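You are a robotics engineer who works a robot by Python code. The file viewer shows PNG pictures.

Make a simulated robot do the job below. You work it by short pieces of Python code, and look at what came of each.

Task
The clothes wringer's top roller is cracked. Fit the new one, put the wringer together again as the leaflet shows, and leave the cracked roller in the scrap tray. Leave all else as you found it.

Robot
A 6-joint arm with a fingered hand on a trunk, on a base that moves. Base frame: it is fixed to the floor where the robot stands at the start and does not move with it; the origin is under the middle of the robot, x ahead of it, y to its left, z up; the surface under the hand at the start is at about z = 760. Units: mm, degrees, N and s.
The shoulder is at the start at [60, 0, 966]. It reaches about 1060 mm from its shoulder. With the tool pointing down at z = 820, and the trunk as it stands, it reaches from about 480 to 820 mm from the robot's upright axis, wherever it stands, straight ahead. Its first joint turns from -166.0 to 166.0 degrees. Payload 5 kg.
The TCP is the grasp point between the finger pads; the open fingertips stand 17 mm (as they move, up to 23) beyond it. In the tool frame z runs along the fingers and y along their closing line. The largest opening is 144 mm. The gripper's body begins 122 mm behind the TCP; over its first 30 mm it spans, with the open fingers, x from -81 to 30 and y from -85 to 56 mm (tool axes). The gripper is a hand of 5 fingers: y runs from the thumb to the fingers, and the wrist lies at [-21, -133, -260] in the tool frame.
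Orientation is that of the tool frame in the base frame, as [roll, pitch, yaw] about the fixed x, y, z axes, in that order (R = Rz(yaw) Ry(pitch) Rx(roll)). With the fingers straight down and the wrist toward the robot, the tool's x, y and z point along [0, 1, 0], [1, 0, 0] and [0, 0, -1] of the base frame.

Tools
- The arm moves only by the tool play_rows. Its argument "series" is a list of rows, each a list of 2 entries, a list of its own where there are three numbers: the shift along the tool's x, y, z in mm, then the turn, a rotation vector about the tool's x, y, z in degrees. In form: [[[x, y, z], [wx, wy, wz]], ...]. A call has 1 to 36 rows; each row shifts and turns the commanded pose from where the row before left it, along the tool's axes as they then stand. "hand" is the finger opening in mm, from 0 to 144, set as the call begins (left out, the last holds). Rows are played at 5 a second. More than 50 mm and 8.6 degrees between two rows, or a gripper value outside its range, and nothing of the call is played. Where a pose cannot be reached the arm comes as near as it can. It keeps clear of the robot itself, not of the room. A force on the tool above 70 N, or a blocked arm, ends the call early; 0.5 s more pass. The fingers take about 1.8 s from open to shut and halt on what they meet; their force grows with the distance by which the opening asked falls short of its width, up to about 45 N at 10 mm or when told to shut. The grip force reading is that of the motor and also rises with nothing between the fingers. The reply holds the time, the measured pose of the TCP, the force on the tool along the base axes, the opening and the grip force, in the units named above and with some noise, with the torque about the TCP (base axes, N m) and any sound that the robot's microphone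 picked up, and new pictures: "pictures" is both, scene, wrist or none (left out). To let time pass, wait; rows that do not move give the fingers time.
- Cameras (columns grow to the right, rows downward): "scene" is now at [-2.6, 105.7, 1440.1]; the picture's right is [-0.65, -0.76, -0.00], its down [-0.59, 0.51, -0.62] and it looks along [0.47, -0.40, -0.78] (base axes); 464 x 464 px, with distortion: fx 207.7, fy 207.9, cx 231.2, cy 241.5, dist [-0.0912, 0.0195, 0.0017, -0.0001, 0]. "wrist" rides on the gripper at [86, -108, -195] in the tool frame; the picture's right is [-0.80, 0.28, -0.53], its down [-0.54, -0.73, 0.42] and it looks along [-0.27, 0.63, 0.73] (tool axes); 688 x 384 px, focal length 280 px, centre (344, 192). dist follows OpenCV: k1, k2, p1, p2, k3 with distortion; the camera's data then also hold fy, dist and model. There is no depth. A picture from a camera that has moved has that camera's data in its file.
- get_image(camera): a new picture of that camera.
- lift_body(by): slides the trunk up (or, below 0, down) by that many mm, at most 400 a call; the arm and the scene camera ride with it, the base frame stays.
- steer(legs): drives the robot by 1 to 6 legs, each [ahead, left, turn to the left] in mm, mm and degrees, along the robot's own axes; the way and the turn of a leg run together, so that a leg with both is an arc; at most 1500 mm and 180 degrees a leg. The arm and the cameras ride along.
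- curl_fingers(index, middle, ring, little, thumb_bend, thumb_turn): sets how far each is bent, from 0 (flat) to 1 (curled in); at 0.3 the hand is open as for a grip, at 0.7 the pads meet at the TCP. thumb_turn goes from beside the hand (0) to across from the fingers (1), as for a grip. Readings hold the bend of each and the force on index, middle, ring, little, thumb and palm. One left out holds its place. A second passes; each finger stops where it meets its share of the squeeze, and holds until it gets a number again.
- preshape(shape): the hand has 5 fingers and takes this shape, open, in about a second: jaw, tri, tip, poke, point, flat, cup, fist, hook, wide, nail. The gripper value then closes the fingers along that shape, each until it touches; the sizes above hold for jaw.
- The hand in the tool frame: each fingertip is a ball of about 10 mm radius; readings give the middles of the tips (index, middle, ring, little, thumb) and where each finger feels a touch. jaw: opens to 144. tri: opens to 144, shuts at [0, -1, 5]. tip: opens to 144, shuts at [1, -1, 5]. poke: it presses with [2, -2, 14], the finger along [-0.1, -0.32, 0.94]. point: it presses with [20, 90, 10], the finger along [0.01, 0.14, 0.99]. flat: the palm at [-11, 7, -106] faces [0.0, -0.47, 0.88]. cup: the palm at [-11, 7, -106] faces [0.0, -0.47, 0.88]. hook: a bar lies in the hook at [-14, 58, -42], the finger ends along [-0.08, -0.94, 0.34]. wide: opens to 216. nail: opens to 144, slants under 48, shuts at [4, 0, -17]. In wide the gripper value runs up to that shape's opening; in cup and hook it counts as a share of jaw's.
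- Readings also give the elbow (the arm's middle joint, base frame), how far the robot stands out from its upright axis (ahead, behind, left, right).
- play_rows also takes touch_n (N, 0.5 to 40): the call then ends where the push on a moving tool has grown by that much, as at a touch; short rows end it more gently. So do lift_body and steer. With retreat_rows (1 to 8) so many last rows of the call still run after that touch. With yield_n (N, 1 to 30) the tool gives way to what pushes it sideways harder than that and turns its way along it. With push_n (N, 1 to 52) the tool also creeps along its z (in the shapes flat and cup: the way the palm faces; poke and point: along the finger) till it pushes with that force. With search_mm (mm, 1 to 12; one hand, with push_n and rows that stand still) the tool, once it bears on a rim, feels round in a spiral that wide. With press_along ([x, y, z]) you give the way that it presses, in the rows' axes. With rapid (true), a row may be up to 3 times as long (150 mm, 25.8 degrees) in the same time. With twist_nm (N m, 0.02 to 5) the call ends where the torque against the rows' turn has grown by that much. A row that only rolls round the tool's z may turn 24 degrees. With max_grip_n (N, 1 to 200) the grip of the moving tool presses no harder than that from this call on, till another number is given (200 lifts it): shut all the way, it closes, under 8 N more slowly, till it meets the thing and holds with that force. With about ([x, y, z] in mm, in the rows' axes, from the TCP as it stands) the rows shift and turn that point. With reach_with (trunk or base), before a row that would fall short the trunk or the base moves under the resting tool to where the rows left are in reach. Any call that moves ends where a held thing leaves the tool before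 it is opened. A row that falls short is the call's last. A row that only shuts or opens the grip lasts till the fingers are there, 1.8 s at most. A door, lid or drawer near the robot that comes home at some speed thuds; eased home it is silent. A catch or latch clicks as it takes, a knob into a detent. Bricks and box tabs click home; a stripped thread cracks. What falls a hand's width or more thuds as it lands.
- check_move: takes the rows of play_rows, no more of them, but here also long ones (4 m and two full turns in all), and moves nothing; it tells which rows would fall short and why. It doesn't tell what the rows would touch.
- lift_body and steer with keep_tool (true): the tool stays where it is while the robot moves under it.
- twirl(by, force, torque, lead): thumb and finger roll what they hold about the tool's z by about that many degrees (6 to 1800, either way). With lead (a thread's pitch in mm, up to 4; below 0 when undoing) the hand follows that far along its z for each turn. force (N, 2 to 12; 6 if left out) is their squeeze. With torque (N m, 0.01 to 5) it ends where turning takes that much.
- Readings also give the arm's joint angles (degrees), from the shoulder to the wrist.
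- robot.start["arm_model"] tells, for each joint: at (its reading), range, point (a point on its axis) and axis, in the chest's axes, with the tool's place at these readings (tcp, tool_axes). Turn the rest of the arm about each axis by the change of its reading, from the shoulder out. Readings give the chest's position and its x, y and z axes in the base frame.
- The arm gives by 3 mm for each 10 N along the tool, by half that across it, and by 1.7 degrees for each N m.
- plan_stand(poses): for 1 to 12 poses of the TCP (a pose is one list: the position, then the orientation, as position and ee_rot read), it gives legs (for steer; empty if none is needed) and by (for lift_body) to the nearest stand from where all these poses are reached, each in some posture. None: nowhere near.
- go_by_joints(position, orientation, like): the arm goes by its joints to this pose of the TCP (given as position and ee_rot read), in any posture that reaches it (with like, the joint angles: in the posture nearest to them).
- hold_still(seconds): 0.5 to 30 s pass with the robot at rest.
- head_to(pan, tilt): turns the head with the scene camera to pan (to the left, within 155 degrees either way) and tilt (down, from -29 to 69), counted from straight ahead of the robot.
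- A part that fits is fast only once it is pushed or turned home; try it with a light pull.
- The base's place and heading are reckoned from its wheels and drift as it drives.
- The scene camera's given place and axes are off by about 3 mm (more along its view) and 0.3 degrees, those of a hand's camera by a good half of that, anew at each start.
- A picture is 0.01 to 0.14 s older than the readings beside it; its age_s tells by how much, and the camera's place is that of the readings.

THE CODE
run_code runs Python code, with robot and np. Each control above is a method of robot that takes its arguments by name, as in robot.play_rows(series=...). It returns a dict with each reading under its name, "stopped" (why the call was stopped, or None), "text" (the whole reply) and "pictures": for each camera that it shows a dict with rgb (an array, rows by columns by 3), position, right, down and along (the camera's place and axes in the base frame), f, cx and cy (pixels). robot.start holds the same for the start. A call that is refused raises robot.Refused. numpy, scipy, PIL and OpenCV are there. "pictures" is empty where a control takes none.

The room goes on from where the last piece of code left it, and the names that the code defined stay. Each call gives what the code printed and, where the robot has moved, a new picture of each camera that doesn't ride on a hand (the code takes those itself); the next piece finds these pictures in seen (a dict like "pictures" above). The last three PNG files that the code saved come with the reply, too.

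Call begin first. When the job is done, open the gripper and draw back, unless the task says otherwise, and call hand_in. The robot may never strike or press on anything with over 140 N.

Request:
begin()

```text
The code runs in /workdir/runs/start0.
time: 0.0
position: [351.7, -409.0, 1036.7]
ee_rot: [179.9, 0.1, 90.2]
wrist_force: [0.3, -0.2, 0.1]
wrist_torque: [-0.02, 0.0, -0.02]
opening: 143.7
grip_force: 0.1
shape: jaw
bend: [0.3, 0.3, 0.3, 0.3, 0.3, 0.97]
finger forces: [0.0, 0.0, 0.0, 0.1, 0.1, 0.0]
fingertips: [[8.8, 80.7, 5.8], [-15.9, 81.6, 6.1], [-38.5, 83.4, 0.6], [-60.5, 79.1, -26.1], [-0.1, -82.8, 2.8]]
joint angles: [69.9, 1.1, 0.0, 97.3, 12.2, 84.6, -103.3]
elbow: [77.1, -40.6, 1319.3]
trunk travel left (down, up): [-375.0, 215.0]
robot x, y, heading: [0.5, 0.0, 0.1]
stands out: [458.0, 319.0, 319.0, 498.0]
chest position: [-0.4, -1.2, 965.4]
chest axes: [[1.0, 0.0, -0.0001], [0.0, 1.0, 0.0006], [0.0001, -0.0006, 1.0]]
head pan, tilt: [-40.7, 51.6]
at 0 s; pictures: scene
```

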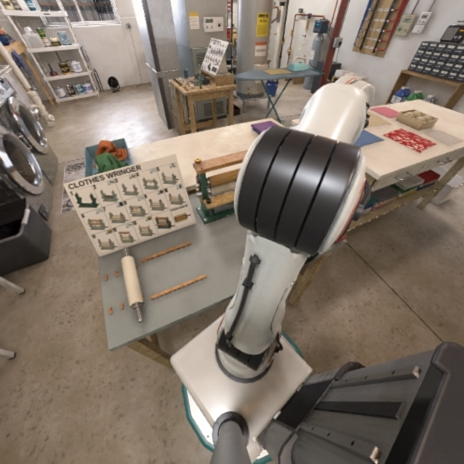

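```python
from PIL import Image
import cv2
print({k:(v if k not in('pictures','text') else '..') for k,v in robot.start.items()})
def save(p,name,scale=2):
    im=Image.fromarray(p['rgb'].astype(np.uint8))
    im=im.resize((int(im.width*scale),int(im.height*scale)),Image.LANCZOS)
    im.save(name)
r=robot.get_image(camera='wrist')
print(r['text'])
w=r['pictures']['wrist']
print({k:v for k,v in w.items() if k!='rgb'})
save(w,'w.png')
s=robot.get_image(camera='scene')['pictures']['scene']
print({k:v for k,v in s.items() if k!='rgb'})
save(s,'s.png',3)
```

```text
{'stopped': None, 'text': '..', 'time': 0.0, 'position': [351.7, -409.0, 1036.7], 'ee_rot': [179.9, 0.1, 90.2], 'wrist_force': [0.3, -0.2, 0.1], 'wrist_torque': [-0.02, 0.0, -0.02], 'opening': 143.7, 'grip_force': 0.1, 'shape': 'jaw', 'bend': [0.3, 0.3, 0.3, 0.3, 0.3, 0.97], 'finger forces': [0.0, 0.0, 0.0, 0.1, 0.1, 0.0], 'fingertips': [[8.8, 80.7, 5.8], [-15.9, 81.6, 6.1], [-38.5, 83.4, 0.6], [-60.5, 79.1, -26.1], [-0.1, -82.8, 2.8]], 'joint angles': [69.9, 1.1, 0.0, 97.3, 12.2, 84.6, -103.3], 'elbow': [77.1, -40.6, 1319.3], 'trunk travel left (down, up)': [-375.0, 215.0], 'robot x, y, heading': [0.5, 0.0, 0.1], 'stands out': [458.0, 319.0, 319.0, 498.0], 'chest position': [-0.4, -1.2, 965.4], 'chest axes': [[1.0, 0.0, -0.0001], [0.0, 1.0, 0.0006], [0.0001, -0.0006, 1.0]], 'head pan, tilt': [-40.7, 51.6], 'pictures': '..', 'arm_model': {'at': [69.93, 1.09, 0.0, 97.31, 12.16, 84.57, -103.29], 'range': [[-164.0, 164.0], [-84.0, 118.0], [0.0, 0.0], [2.0, 147.0], [-164.0, 164.0], [-164.0, 164.0], [-172.0, 172.0]], 'point': [[59.9, 0.5, -171.4], [59.9, 0.6, 0.3], [60.6, -1.2, 106.4], [75.6, -42.2, 353.2], [122.1, -169.6, 372.8], [216.8, -428.8, 332.3], [258.9, -428.9, 276.3]], 'axis': [[0.0001, -0.0006, -1.0], [0.9393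, 0.3431, -0.0001], [0.0, 0.0, 0.0], [0.9393, 0.3431, -0.0001], [0.3395, -0.9293, -0.1454], [0.974, -0.1992, 0.1076], [0.6016, -0.0008, -0.7988]], 'slides': [False, False, False, False, False, False, False], 'tcp': [350.1, -407.7, 72.0], 'tool_axes': [[0.0002, 1.0, -0.0008], [1.0, -0.0002, -0.0003], [-0.0003, -0.0008, -1.0]]}}
taken
{'position': array([ 241.3, -323.6, 1231.3]), 'right': array([ 0.2845, -0.797 ,  0.5327]), 'down': array([-0.7258, -0.5421, -0.4235]), 'along': array([ 0.6262, -0.2662, -0.7327]), 'f': 280.3, 'cx': 344.0, 'cy': 192.0, 'age_s': 0.04}
{'position': array([  -2.6,  105.7, 1440.1]), 'right': array([-6.519e-01, -7.583e-01, -4.000e-04]), 'down': array([-0.5946,  0.5115, -0.6203]), 'along': array([ 0.4706, -0.4041, -0.7844]), 'f': 207.7, 'cx': 231.2, 'cy': 241.5, 'fy': 207.9, 'dist': array([-0.0912,  0.0195,  0.0017, -0.0001,  0.    ]), 'model': 'radial', 'age_s': 0.021}
at 0 s; pictures: w.png, s.png
```

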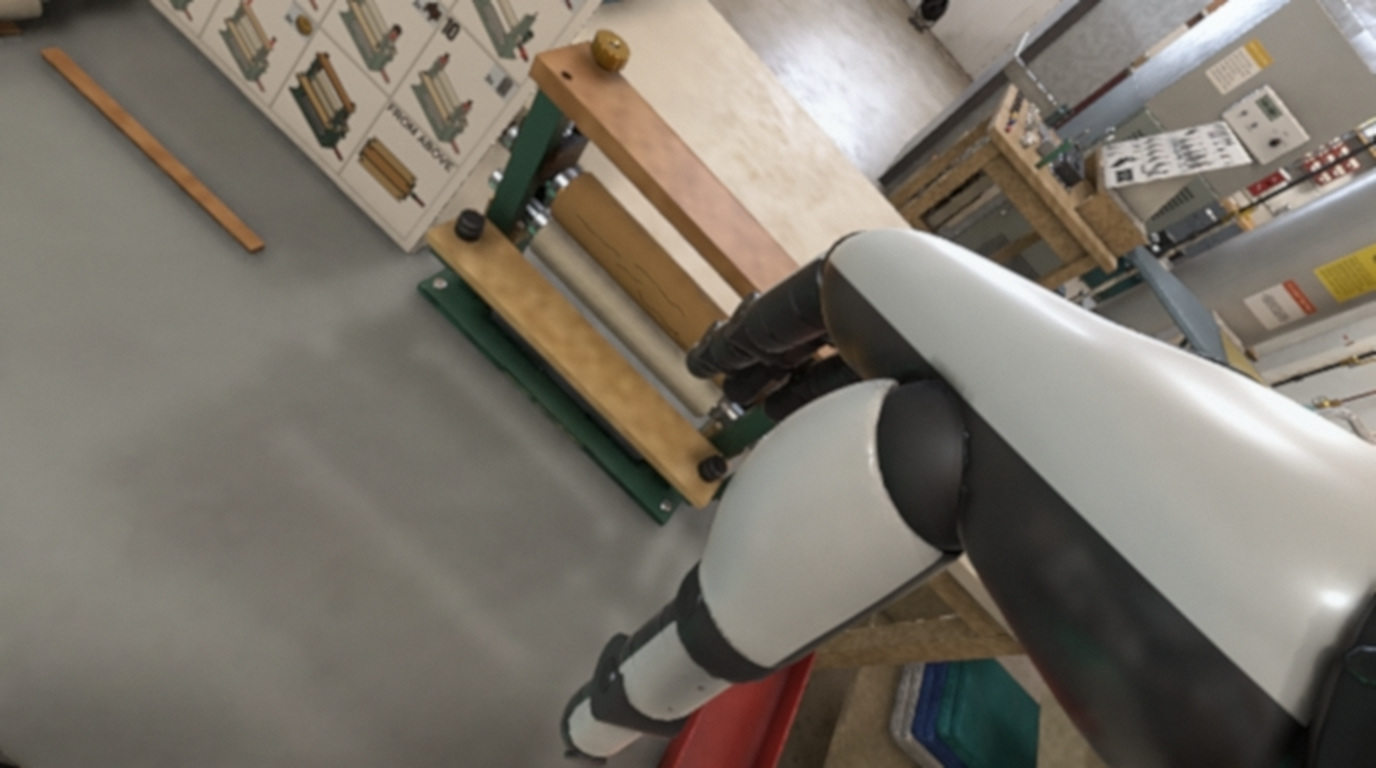

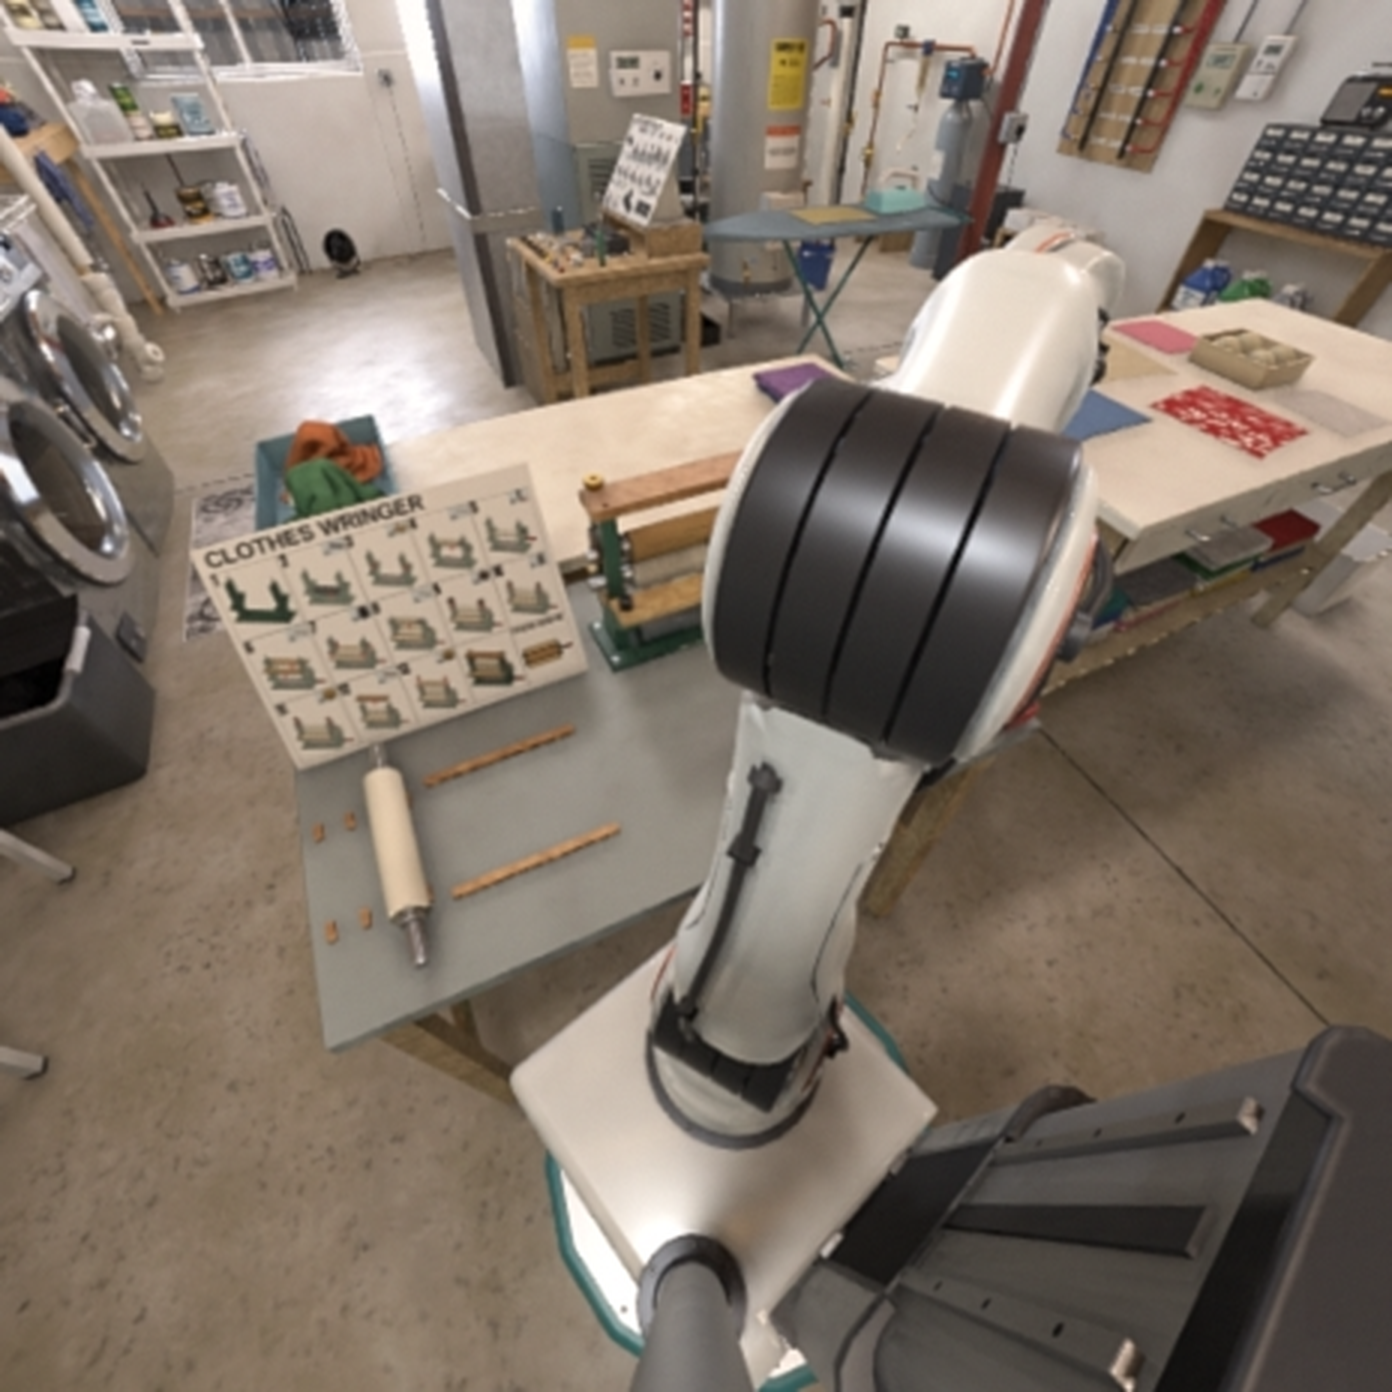

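```python
from scipy.spatial.transform import Rotation as Rot
np.set_printoptions(precision=1,suppress=True,linewidth=160)
def ray(p,u,v):
    f=p['f']; fy=p.get('fy',f)
    if 'dist' in p:
        K=np.array([[f,0,p['cx']],[0,fy,p['cy']],[0,0,1]])
        x,y=cv2.undistortPoints(np.array([[[u,v]]],float),K,np.array(p['dist'],float))[0,0]
    else:
        x=(u-p['cx'])/f; y=(v-p['cy'])/f
    d=np.array(p['along'])+x*np.array(p['right'])+y*np.array(p['down'])
    return np.array(p['position'],float),d/np.linalg.norm(d)
def onz(p,u,v,z,sc=1):
    if sc!=1: u=(u+.5)/sc-.5; v=(v+.5)/sc-.5
    o,d=ray(p,u,v); return o+d*(z-o[2])/d[2]
def proj(p,X):
    X=np.atleast_2d(np.array(X,float))-p['position']
    c=np.stack([X@p['right'],X@p['down'],X@p['along']],1)
    f=p['f']; fy=p.get('fy',f)
    K=np.array([[f,0,p['cx']],[0,fy,p['cy']],[0,0,1]])
    uv,_=cv2.projectPoints(c,np.zeros(3),np.zeros(3),K,np.array(p.get('dist',np.zeros(5)),float))
    return uv[:,0]
def tri(obs):
    A=np.zeros((3,3));b=np.zeros(3);rs=[]
    for ob in obs:
        p,u,v=ob[:3]; sc=ob[3] if len(ob)>3 else 1
        u=(u+.5)/sc-.5; v=(v+.5)/sc-.5
        o,d=ray(p,u,v);M=np.eye(3)-np.outer(d,d);A+=M;b+=M@o;rs.append((o,M))
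    X=np.linalg.solve(A,b)
    return X,[round(float(np.linalg.norm(M@(X-o))),1) for o,M in rs]
s0,w0=s,w
for n,(u,v) in dict(tblcornerNL=(330,1050),tbl2=(700,885),tblNR=(1040,725),leafBL=(302,768),leafBR=(586,670),rollA=(378,750),rollB=(421,965),stick1a=(428,782),stick1b=(573,731),stick2a=(455,894),stick2b=(619,828),baseL=(613,668)).items():
    print(n,onz(s0,u,v,760,3))
for n,(u,v) in dict(leafBR=(410,252),stick1a=(48,52),stick1b=(258,247),baseL=(420,287),baseR=(662,523),tray=(810,660)).items():
    print(n,onz(w0,u,v,760,2))
print(tri([(s0,593,482,3),(w0,610,48,2)]))
print(tri([(s0,586,670,3),(w0,410,252,2)]))
print(tri([(s0,573,731,3),(w0,258,247,2)]))
print(tri([(s0,428,782,3),(w0,48,52,2)]))
print(tri([(s0,625,603,3),(w0,470,222,2)]))
```

```text
tblcornerNL [328.7 313.4 760. ]
tbl2 [222.3 -95.6 760. ]
tblNR [  84.  -620.7  760. ]
leafBL [700. 210. 760.]
leafBR [ 592.5 -190.2  760. ]
rollA [658.3 114.6 760. ]
rollB [348.1 198.7 760. ]
stick1a [563.1  83.8 760. ]
stick1b [ 508.1 -110.5  760. ]
stick2a [398.1 129.7 760. ]
stick2b [344.1 -68.8 760. ]
baseL [ 569.2 -223.4  760. ]
leafBR [ 586.1 -188.1  760. ]
stick1a [557.6  94.  760. ]
stick1b [ 507.3 -106.2  760. ]
baseL [ 559.  -215.4  760. ]
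baseR [ 478.1 -521.7  760. ]
tray [ 430.4 -726.4  760. ]
(array([ 617.7, -261. , 1029.3]), [1.5, 1.5])
(array([ 586.3, -188.4,  763.6]), [2.3, 2.3])
(array([ 504. , -108.8,  765.5]), [0.1, 0.1])
(array([551. ,  84. , 772.4]), [1.4, 1.4])
(array([ 541.5, -240.3,  894.4]), [0.8, 0.8])
at 0 s; pictures: none, as the robot has not moved
```

```python
for z in (950,980,1000,1020,1040):
    a=onz(s0,193,548,z,3);b=onz(s0,527,463,z,3);print(z,a,b,np.linalg.norm(a-b))
last=dict(robot.start)
def upd(r):
    global last
    if 'position' in r: last=r
    return r
def RR(e): return Rot.from_euler('xyz',e,degrees=True).as_matrix()
def EE(R): return Rot.from_matrix(R).as_euler('xyz',degrees=True)
def pose(): return np.array(last['position'],float),RR(last['ee_rot'])
def brief(r):
    print('t',r.get('time'),'pos',r.get('position'),'rot',r.get('ee_rot'),'F',r.get('wrist_force'),'T',r.get('wrist_torque'),'open',r.get('opening'),'gf',r.get('grip_force'),'ff',r.get('finger forces'),'STOP:' ,r.get('stopped'))
    for l in r['text'].split('\n'):
        k=l.split(':')[0]
        if k not in ('time','position','ee_rot','wrist_force','wrist_torque','opening','grip_force','shape','bend','finger forces','fingertips','joint angles','elbow','trunk travel left (down, up)','robot x, y, heading','stands out','chest position','chest axes','head pan, tilt'): print('   >',l)
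def mkrows(p0,R0,p1,R1,step=40,ang=7):
    rv=Rot.from_matrix(R0.T@R1).as_rotvec()
    n=int(max(1,np.ceil(np.linalg.norm(p1-p0)/step),np.ceil(np.degrees(np.linalg.norm(rv))/ang)))
    rows=[];R=R0.copy();dR=Rot.from_rotvec(rv/n).as_matrix()
    for i in range(n):
        rows.append([list(map(float,R.T@((p1-p0)/n))),list(map(float,np.degrees(rv/n)))])
        R=R@dR
    return rows
def chk(p1,R1,p0=None,R0=None):
    if p0 is None: p0,R0=pose()
    rows=mkrows(p0,R0,np.array(p1,float),R1,100,15)
    r=robot.check_move(series=rows); print(r['text']); return r
TH=np.radians(-15)
U=np.array([np.cos(TH),np.sin(TH),0]);V=np.array([-np.sin(TH),np.cos(TH),0]);Z=np.array([0,0,1.])
def Rz(a): return Rot.from_euler('z',a,degrees=True).as_matrix()
def Rax(ax,a): return Rot.from_rotvec(np.array(ax,float)/np.linalg.norm(ax)*np.radians(a)).as_matrix()
RD=np.array([[0,1,0],[1,0,0],[0,0,-1.]]).T
p,R=pose()
CP=R.T@(w0['position']-p); CR=R.T@np.stack([w0['right'],w0['down'],w0['along']],1)
print(CP,np.round(CR,3).tolist())
def campose(cpos,look,roll=0):
    # camera at cpos looking at look, picture up = world up, rolled
    a=np.array(look,float)-cpos;a/=np.linalg.norm(a)
    r=np.cross(a,Z);r/=np.linalg.norm(r);d=np.cross(a,r)
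    C=Rax(a,roll)@np.stack([r,d,a],1)
    R=C@np.linalg.inv(CR); R=Rot.from_matrix(R).as_matrix()
    return np.array(cpos)-R@CP,R
```

```text
950 [996.5 180.9 950. ] [ 857.9 -289.   950. ] 489.91742447955176
980 [935.3 176.3 980. ] [ 805.3 -264.8  980. ] 459.9286002918623
1000 [ 894.6  173.3 1000. ] [ 770.1 -248.7 1000. ] 439.9360508334028
1020 [ 853.8  170.2 1020. ] [ 735.  -232.6 1020. ] 419.9435013749432
1040 [ 813.   167.1 1040. ] [ 699.9 -216.5 1040. ] 399.95095191648363
[  85.4 -109.8 -194.9] [[-0.799, -0.539, -0.267], [0.283, -0.728, 0.624], [-0.531, 0.423, 0.734]]
at 0 s; pictures: none, as the robot has not moved
```

```python
LBL=np.array([700,210,762.]);LBR=np.array([586,-188,762.]);LTL=np.array([843,169,1025.]);LTR=np.array([726,-229,1025.])
LC=(LBL+LBR+LTL+LTR)/4
Lx=(LBR-LBL)/np.linalg.norm(LBR-LBL);Ly=(LTL-LBL)/np.linalg.norm(LTL-LBL);Ln=np.cross(Lx,Ly);print(LC,Ln*100)
HP=np.array([[9,92,15],[-16,92,16],[-39,93,10],[-71,85,-20],[0,-93,13],[0,0,15],[34,103,-50],[-82,103,-50],[34,-94,-120],[-82,-94,-120],[86,-108,-195],[-21,-133,-260]],float)
for dist in (330,):
  for roll in (-60,-40,-20,0,20,40):
    c=LC+Ln*dist+Z*30
    p1,R1=campose(c,LC,roll)
    H=p1+HP@R1.T
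    print(roll,p1,EE(R1),'leafdist',((H-LC)@Ln).min(),'zmin',H[:,2].min())
    chk(p1,R1)
```

```text
[713.8  -9.5 893.5] [-83.7  24.   49.2]
-60 [598.9 -18.2 932.3] [170.7  11.7 101.8] leafdist 32.484820125078464 zmin 904.9574627639688
every row is in reach
fingertips at the last pose, as now bent (base frame): [[676.0, 8.0, 939.0], [682.0, -16.0, 943.0], [686.0, -37.0, 954.0], [682.0, -54.0, 983.0], [520.0, -38.0, 917.0]]
-40 [595.8  -4.9 922.3] [164.5  -3.7  90.2] leafdist 33.41503160314292 zmin 884.9666602466971
every row is in reach
fingertips at the last pose, as now bent (base frame): [[675.0, 3.0, 940.0], [676.0, -22.0, 938.0], [676.0, -45.0, 943.0], [666.0, -69.0, 965.0], [516.0, -3.0, 898.0]]
-20 [596.2  11.  916.3] [161.3 -20.   79.6] leafdist 34.58364606269488 zmin 876.7332941724858
every row is in reach
fingertips at the last pose, as now bent (base frame): [[673.0, -3.0, 940.0], [670.0, -26.0, 931.0], [665.0, -49.0, 929.0], [649.0, -75.0, 943.0], [521.0, 35.0, 890.0]]
0 [600.   27.4 915.1] [161.3 -36.6  68.4] leafdist 35.84971135299949 zmin 881.2504300014263
every row is in reach
fingertips at the last pose, as now bent (base frame): [[671.0, -7.0, 938.0], [665.0, -26.0, 923.0], [655.0, -46.0, 914.0], [633.0, -71.0, 920.0], [534.0, 72.0, 893.0]]
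20 [606.9  42.5 918.7] [166.5 -52.8  53.5] leafdist 37.060521314913146 zmin 885.9366477899683
would fall short: row 5, 6 (row 5: joint 3 at its end (1 is at the shoulder); short by 11.0 mm and 2.0 degrees; the last pose is in reach with the trunk moved by -50.0 mm; with reach_with the robot looks for a place from which the rows are in reach)
fingertips at the last pose, as now bent (base frame): [[667.0, -10.0, 935.0], [660.0, -22.0, 915.0], [648.0, -37.0, 900.0], [621.0, -58.0, 897.0], [553.0, 104.0, 906.0]]
40 [615.9  54.3 926.8] [-175.   -66.7   26.1] leafdist 38.070034397376496 zmin 866.5267479952186
would fall short: row 5, 6 (row 5: joint 3 at its end (1 is at the shoulder); short by 68.0 mm and 11.0 degrees; the last pose is in reach with the trunk moved by -100.0 mm; with reach_with the robot looks for a place from which the rows are in reach)
fingertips at the last pose, as now bent (base frame): [[664.0, -12.0, 931.0], [657.0, -16.0, 908.0], [644.0, -24.0, 889.0], [614.0, -38.0, 879.0], [576.0, 127.0, 930.0]]
at 0 s; pictures: scene
```

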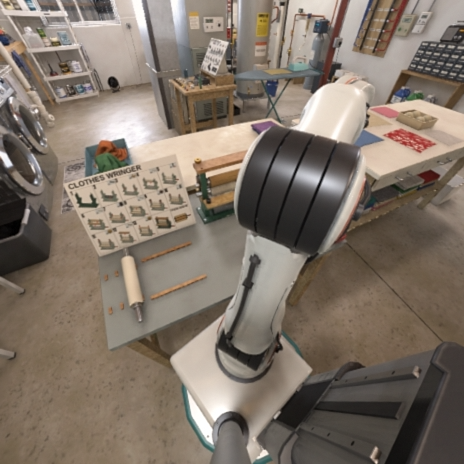

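```python
import time
def move(p1,R1=None,step=40,ang=7,quiet=False,**kw):
    p0,R0=pose()
    if R1 is None: R1=R0
    rows=mkrows(p0,R0,np.array(p1,float),R1,step,ang)
    for i in range(0,len(rows),36):
        r=upd(robot.play_rows(series=rows[i:i+36],**kw))
        if r['stopped']: break
    if not quiet: brief(r)
    return r
def wimg():
    return robot.get_image(camera='wrist')['pictures']['wrist']
def simg():
    return robot.get_image(camera='scene')['pictures']['scene']
upd(robot.preshape(shape='fist'))
move([400,-60,1050],RD)
p1,R1=campose(LC+Ln*330+Z*30-Lx*40,LC+Lx*120,-20)
H=p1+HP@R1.T;print(p1,EE(R1),((H-LC)@Ln).min(),H[:,2].min())
chk(p1,R1)
w1=wimg();save(w1,'w.png')
```

```text
t 3.2 pos [376.1, -212.6, 1043.6] rot [-180.0, 0.2, 90.2] F [-0.1, 0.3, -0.3] T [0.02, -0.05, -0.03] open 0.0 gf 0.1 ff [0.1, 0.1, 0.0, 0.1, 0.0, 0.0] STOP: None
   > out of reach, approached as far as the arm can: row 6 (row 6: the arm would meet the robot's body; short by 38.0 mm and 0.0 degrees)
   > joints allow a turn about the tool's z of: [0.0, -70.0]
[565.7 -27.4 926.9] [157.6 -19.6  51.8] 73.77720960136327 882.1990697351572
would fall short: row 1, 2, 3, 4 (row 1: the arm would meet the robot's body; short by 72.0 mm and 12.0 degrees; another posture of the arm reaches the last pose; with reach_with the robot looks for a place from which the rows are in reach)
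fingertips at the last pose, as now bent (base frame): [[527.0, -17.0, 1000.0], [512.0, -32.0, 992.0], [494.0, -46.0, 990.0], [481.0, -58.0, 989.0], [586.0, -24.0, 972.0]]
at 3 s; pictures: scene, w.png
```

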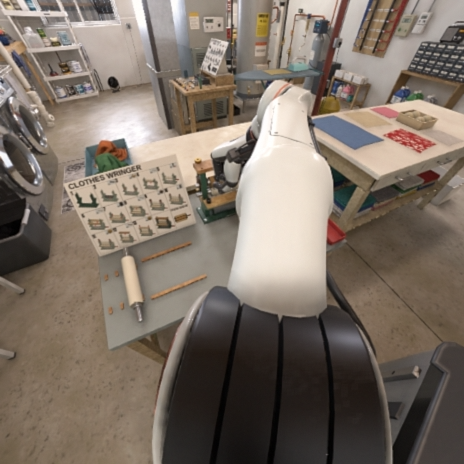

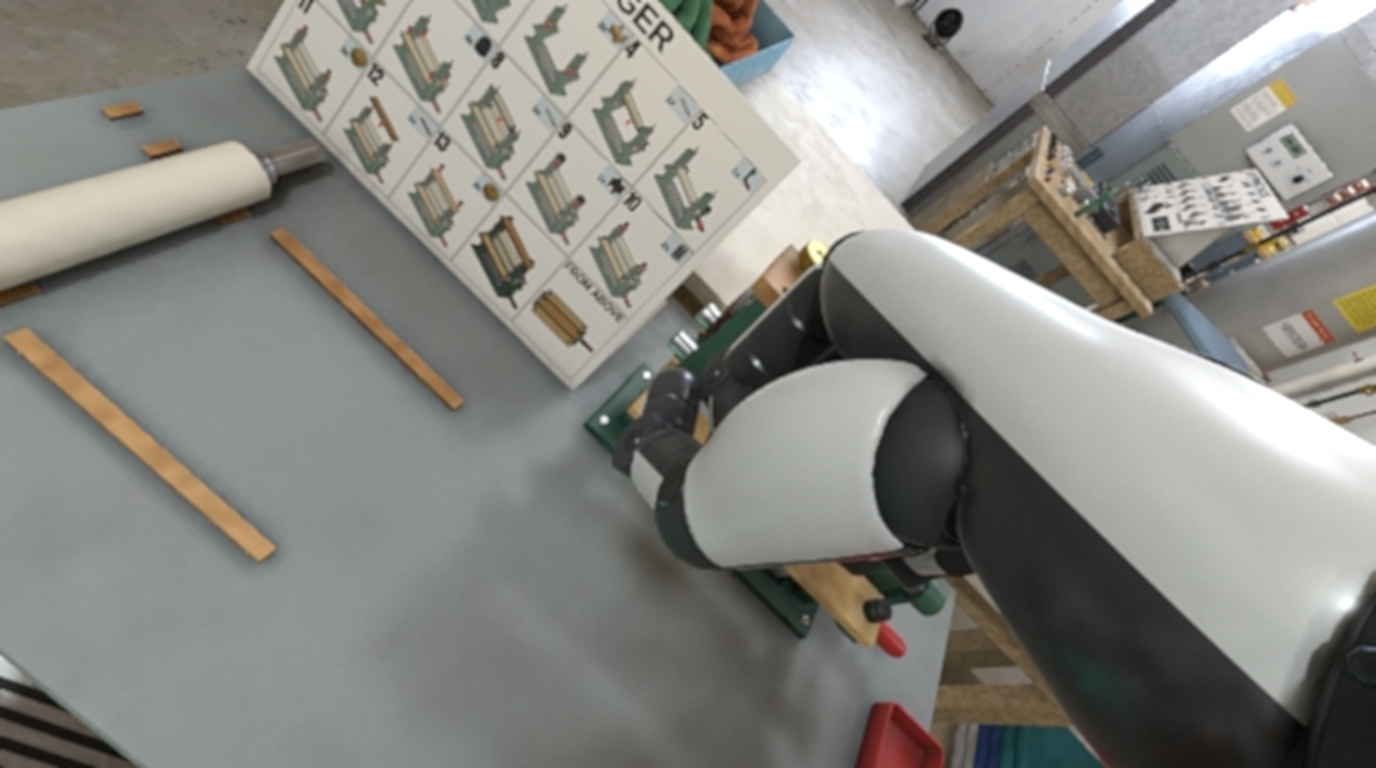

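```python
print(last['joint angles'],last['elbow'],last['chest position'])
pa=np.array([520,-130,1060.])
chk(pa,RD)
chk(p1,R1)
rows=mkrows(*pose(),pa,RD,100,15)+mkrows(pa,RD,p1,R1,100,15)
print(robot.check_move(series=rows)['text'])
```

```text
[51.7, -25.1, 0.0, 120.3, 10.7, 75.0, -81.7] [-10.6, 90.3, 1303.0] [-0.4, 0.8, 966.4]
every row is in reach
fingertips at the last pose, as now bent (base frame): [[513.0, -123.0, 1144.0], [511.0, -145.0, 1144.0], [508.0, -167.0, 1151.0], [507.0, -184.0, 1156.0], [546.0, -103.0, 1090.0]]
would fall short: row 1, 2, 3, 4 (row 1: the arm would meet the robot's body; short by 72.0 mm and 12.0 degrees; another posture of the arm reaches the last pose; with reach_with the robot looks for a place from which the rows are in reach)
fingertips at the last pose, as now bent (base frame): [[527.0, -17.0, 1000.0], [512.0, -32.0, 992.0], [494.0, -46.0, 990.0], [481.0, -58.0, 989.0], [586.0, -24.0, 972.0]]
every row is in reach
fingertips at the last pose, as now bent (base frame): [[527.0, -17.0, 1000.0], [512.0, -32.0, 992.0], [494.0, -46.0, 990.0], [480.0, -58.0, 989.0], [586.0, -24.0, 972.0]]
at 3 s; pictures: scene
```

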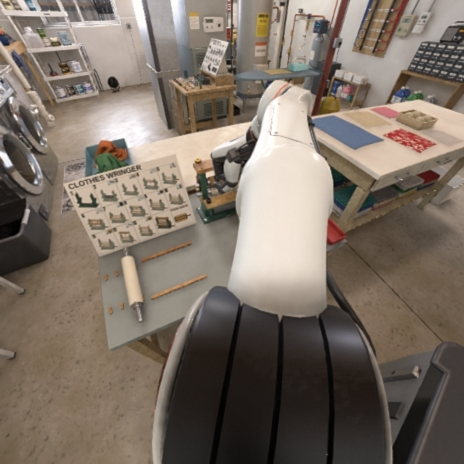

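```python
move(pa,RD)
w2=wimg()
move(p1,R1)
w3=wimg();save(w2,'w2.png');save(w3,'w.png')
```

```text
t 4.8 pos [522.3, -129.3, 1061.4] rot [-179.8, 0.0, 90.0] F [0.0, 0.7, -0.2] T [0.02, -0.01, -0.02] open 0.0 gf 0.0 ff [0.0, 0.0, 0.0, 0.0, 0.0, 0.0] STOP: None
   > joints allow a turn about the tool's z of: [140.0, -90.0]
t 7.3 pos [564.8, -28.7, 928.0] rot [157.5, -19.9, 51.6] F [0.4, 0.1, -0.8] T [-0.01, 0.0, -0.01] open 0.0 gf 0.0 ff [0.1, 0.0, 0.0, 0.0, 0.0, 0.1] STOP: None
   > joints allow a turn about the tool's z of: [180.0, -10.0]
at 7 s; pictures: scene, w2.png, w.png
```

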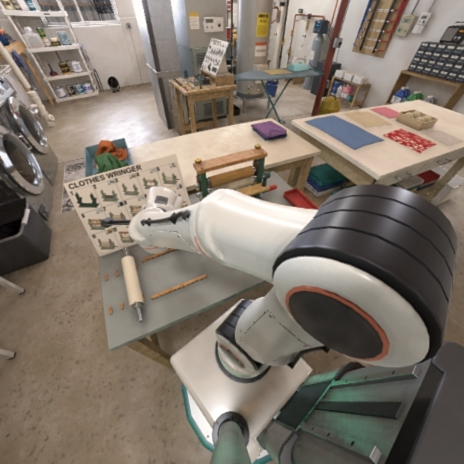

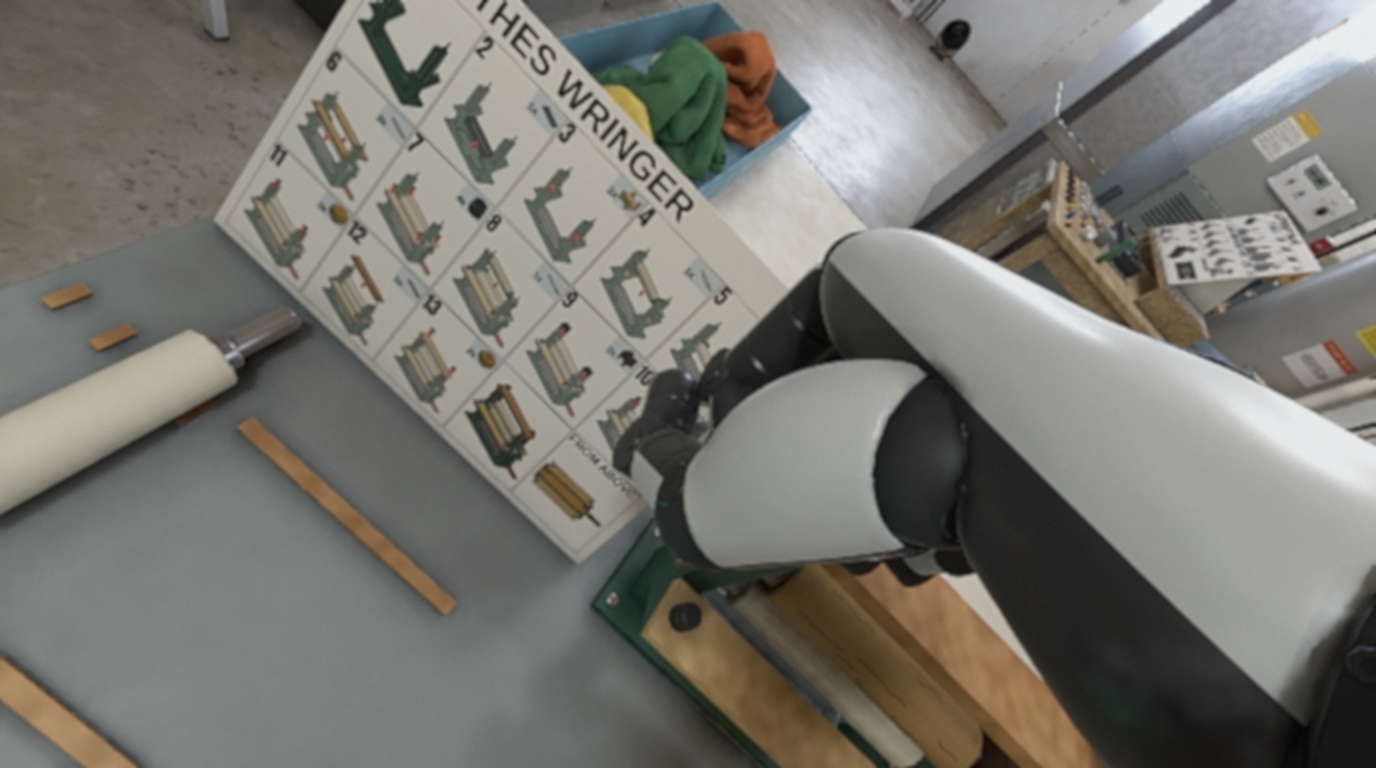

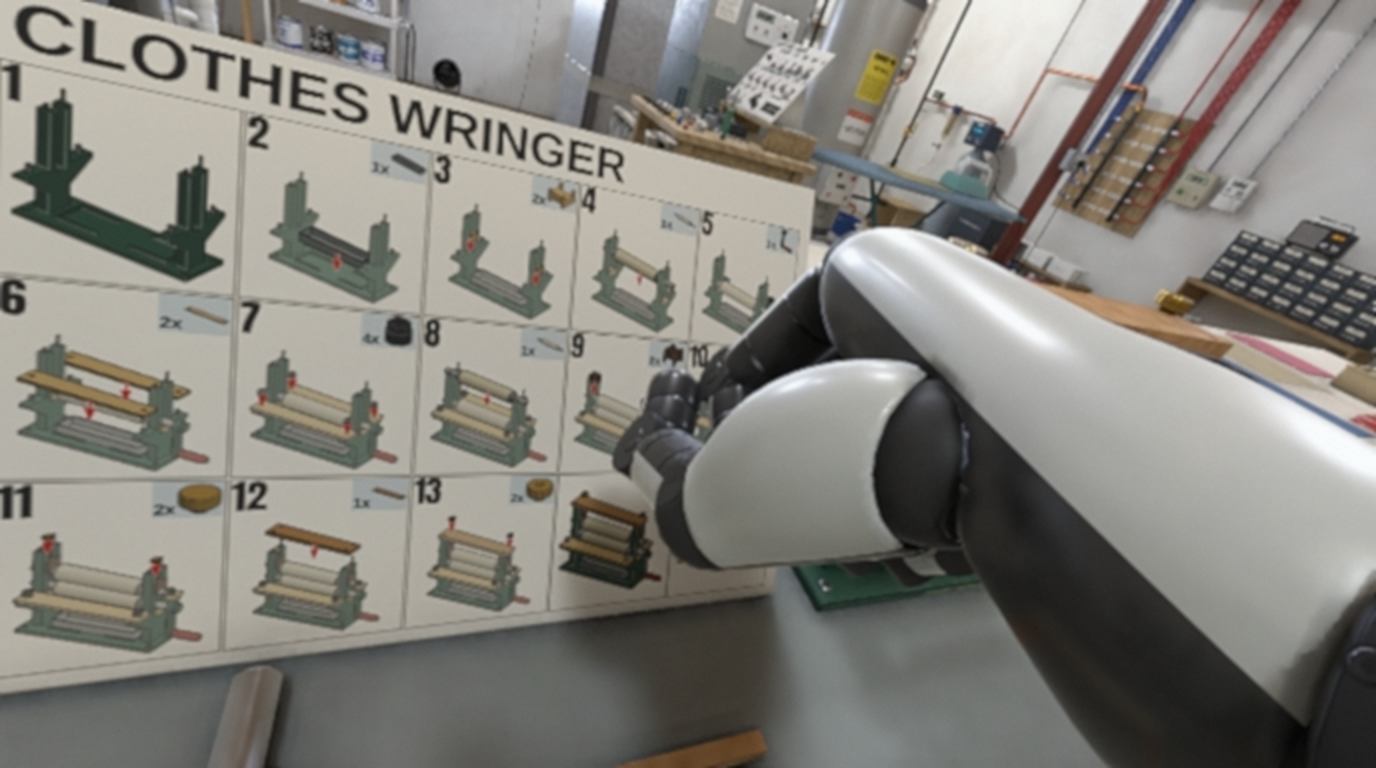

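```python
import itertools
def T(X): X=np.array(X,float); return np.stack([X@U,X@V,X@Z],-1)
def B(a,b,z): return a*U+b*V+z*Z
X1,e=tri([(w2,577,563,2),(w0,410,252,2),(w1,573,390,2)]);print(X1,e,T(X1))
X2,e=tri([(w2,214,221,2),(w1,247,68,2),(s0,302,768,3)]);print(X2,e,T(X2))
X3,e=tri([(w3,814,186,2),(w1,800,161,2),(s0,527,463,3)]);print(X3,e,T(X3))
LBR,LBL,LTR=X1,X2,X3
Lx=(LBR-LBL)/np.linalg.norm(LBR-LBL);Ly=LTR-LBR;Ly-=Lx*(Ly@Lx);LH=np.linalg.norm(Ly);Ly/=LH;Ln=np.cross(Lx,Ly);LW=np.linalg.norm(LBR-LBL);print(LW,LH,Lx*100,Ln*100)
def rect(p,O,ex,ey,x0,x1,y0,y1,s):
    xs=np.arange(x0,x1,1/s);ys=np.arange(y1,y0,-1/s)
    G=O+xs[None,:,None]*ex+ys[:,None,None]*ey
    uv=proj(p,G.reshape(-1,3)).reshape(len(ys),len(xs),2).astype(np.float32)
    return cv2.remap(p['rgb'],uv[...,0],uv[...,1],cv2.INTER_CUBIC)
Image.fromarray(rect(w3,LBL,Lx,Ly,-5,LW+5,-5,LH+5,3.5)).save('l.png')
FB=np.array(list(itertools.product(np.linspace(-82,40,4),np.linspace(-74,58,4),np.linspace(-184,-17,4))))
def clear(p,R,pts=FB):
    H=p+pts@R.T
    d1=((H-LBL)@Ln).min(); d2=H[:,2].min()-810
    t=T(H); lo=np.array([555,-470,700]);hi=np.array([780,-50,1040])
    d3=np.linalg.norm(np.maximum(0,np.maximum(lo-t,t-hi)),axis=1).min()
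    return min(d1,d2,d3)
def vis(uv): 
    u,v=uv[:,0],uv[:,1]
    return ((u>5)&(v>5)&(v<379)&((u<285)|((u<400)&(v<110+ (400-u)*0.55)))).all()
def camof(p,R):
    C=R@CR;return dict(position=p+R@CP,right=C[:,0],down=C[:,1],along=C[:,2],f=280.3,cx=344,cy=192)
rng=np.random.default_rng(0)
def best(x0,x1,y0,y1,n=20000):
    cs=np.array([LBL+Lx*x+Ly*y for x,y in((x0,y0),(x1,y0),(x1,y1),(x0,y1))]);c0=cs.mean(0);res=[]
    for i in range(n):
        c=c0+Ln*rng.uniform(130,280)+Lx*rng.uniform(-100,100)+Ly*rng.uniform(-50,130)
        look=c0+Lx*rng.uniform(0,200)+Ly*rng.uniform(-200,50)
        p,R=campose(c,look,rng.uniform(-80,0))
        if clear(p,R)<18: continue
        uv=proj(camof(p,R),cs)
        if not vis(uv): continue
        sc=min(np.linalg.norm(uv[1]-uv[0])/(x1-x0),np.linalg.norm(uv[2]-uv[1])/(y1-y0),np.linalg.norm(uv[3]-uv[2])/(x1-x0),np.linalg.norm(uv[0]-uv[3])/(y1-y0))
        res.append((sc,p,R))
    res.sort(key=lambda r:-r[0]);return res[:3]
cands={}
for k,box in dict(p89=(168,328,90,170),p10=(328,408,90,170),p1112=(8,168,8,90),p1314=(168,328,8,90)).items():
    cands[k]=best(*box)
    for sc,p,R in cands[k]: print(k,round(sc,2),p,EE(R))
```

```text
[ 583.9 -188.2  762.9] [1.6, 0.8, 1.4] [612.7 -30.7 762.9]
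[678.2 207.2 780.8] [1.1, 1.0, 0.5] [601.4 375.7 780.8]
[ 726.3 -225.9 1026.1] [2.4, 1.6, 2.5] [ 760.   -30.2 1026.1]
406.9187771819942 301.48230746039883 [-23.2 -97.2  -4.4] [-85.4  18.2  48.8]
p89 1.23 [554.6 -43.  839.5] [-166.8    6.3   19.5]
p89 1.19 [567.7 -70.2 834.6] [-172.2   -4.9   19.8]
p89 1.18 [546.6 -40.1 845.5] [-169.7   -6.3    8.5]
p1112 1.03 [582.9  17.7 837.2] [161.4  -1.   49.3]
p1112 1.01 [578.9  43.1 840.5] [179.8  21.   35.2]
p1112 1.01 [592.    7.8 866.8] [164.7   8.8  55.4]
p1314 0.96 [542.  -88.4 823. ] [174.5   3.3  21. ]
p1314 0.93 [492.6 -73.3 822.6] [-177.6    2.4   40. ]
p1314 0.92 [ 484.5 -110.1  833.8] [176.4   1.7  46.2]
at 7 s; pictures: l.png
```

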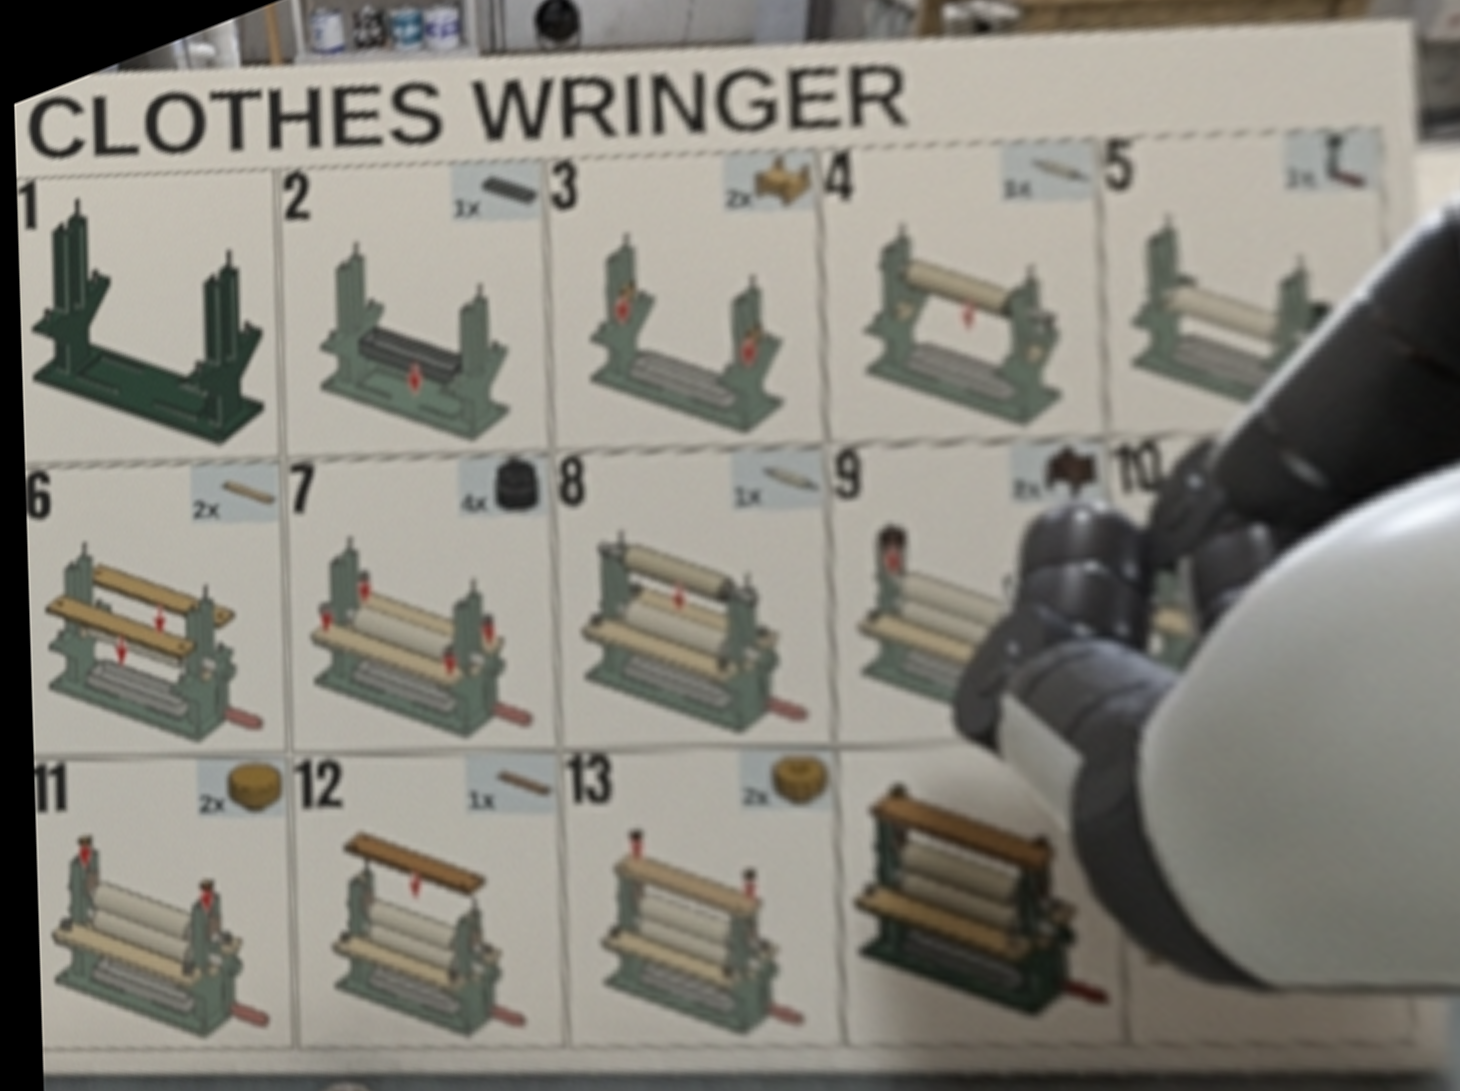

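```python
LBL=onz(w2,214,221,763,2);print(LBL,onz(w1,247,68,763,2))
Lx=(LBR-LBL)/np.linalg.norm(LBR-LBL);Ly=LTR-LBR;Ly-=Lx*(Ly@Lx);LH=np.linalg.norm(Ly);Ly/=LH;Ln=np.cross(Lx,Ly);LW=np.linalg.norm(LBR-LBL);print(LW,LH,Lx*100,Ln*100)
def best(x0,x1,y0,y1,n=20000):
    cs=np.array([LBL+Lx*x+Ly*y for x,y in((x0,y0),(x1,y0),(x1,y1),(x0,y1))]);c0=cs.mean(0);res=[]
    for i in range(n):
        c=c0+Ln*rng.uniform(170,330)+Lx*rng.uniform(-130,60)+Ly*rng.uniform(-50,150)
        look=c0+Lx*rng.uniform(0,250)+Ly*rng.uniform(-200,50)
        p,R=campose(c,look,rng.uniform(-70,-10))
        if clear(p,R)<20: continue
        uv=proj(camof(p,R),cs)
        if not vis(uv): continue
        sc=min(np.linalg.norm(uv[1]-uv[0])/(x1-x0),np.linalg.norm(uv[2]-uv[1])/(y1-y0),np.linalg.norm(uv[3]-uv[2])/(x1-x0),np.linalg.norm(uv[0]-uv[3])/(y1-y0))
        res.append((sc,p,R))
    res.sort(key=lambda r:-r[0]);return res[:4]
cands=best(245,405,90,175)
for sc,p,R in cands: print(round(sc,2),p,EE(R),clear(p,R)); chk(p,R)
```

```text
[688.8 217.7 763. ] [692.6 219.2 763. ]
419.29560010730944 301.5852789715678 [-25.  -96.8  -0. ] [-84.5  21.8  48.8]
1.17 [538.6 -88.6 831.4] [178.9 -11.2   1.4] 20.742995333889212
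every row is in reach
fingertips at the last pose, as now bent (base frame): [[531.0, -79.0, 913.0], [509.0, -77.0, 909.0], [486.0, -75.0, 911.0], [469.0, -74.0, 914.0], [562.0, -112.0, 864.0]]
1.15 [ 524.4 -117.   843.8] [178.3  -3.8  13.3] 20.689385486994187
every row is in reach
fingertips at the last pose, as now bent (base frame): [[525.0, -106.0, 926.0], [503.0, -109.0, 924.0], [481.0, -111.0, 930.0], [463.0, -114.0, 934.0], [556.0, -134.0, 874.0]]
1.15 [546.  -81.3 840.2] [-170.8   -7.7    6. ] 23.226033284708368
every row is in reach
fingertips at the last pose, as now bent (base frame): [[544.0, -87.0, 923.0], [522.0, -87.0, 920.0], [499.0, -87.0, 924.0], [482.0, -89.0, 928.0], [574.0, -107.0, 867.0]]
1.14 [543.  -78.1 836.8] [-176.3   -6.5    4.4] 30.700021266149065
every row is in reach
fingertips at the last pose, as now bent (base frame): [[542.0, -75.0, 919.0], [520.0, -75.0, 917.0], [497.0, -74.0, 922.0], [480.0, -75.0, 926.0], [570.0, -103.0, 866.0]]
at 7 s; pictures: scene
```

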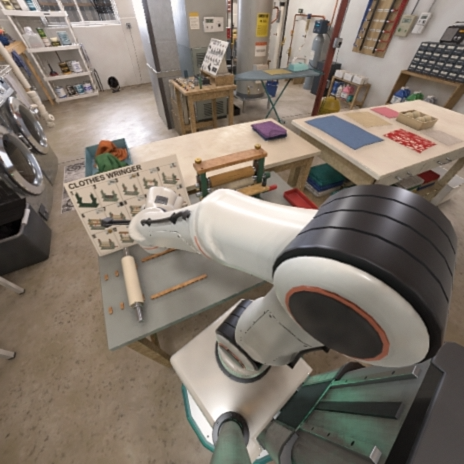

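```python
sc,p,R=cands[3]
move(p+Z*10,R,step=25,ang=5)
def wavg(n=4):
    ps=[wimg() for i in range(n)]
    q=dict(ps[-1]);q['rgb']=np.mean([x['rgb'] for x in ps],0).round().astype(np.uint8);return q
w4=wavg();save(w4,'w.png')
Image.fromarray(rect(w4,LBL,Lx,Ly,160,LW+5,-5,200,5.5)).save('l.png')
```

```text
t 10.4 pos [544.5, -77.2, 846.4] rot [-176.5, -6.3, 4.6] F [-0.5, -2.2, -0.6] T [-0.02, 0.0, -0.01] open 0.0 gf 0.0 ff [0.0, 0.0, 0.0, 0.1, 0.0, 0.0] STOP: None
   > joints allow a turn about the tool's z of: [150.0, -50.0]
at 10 s; pictures: scene, w.png, l.png
```

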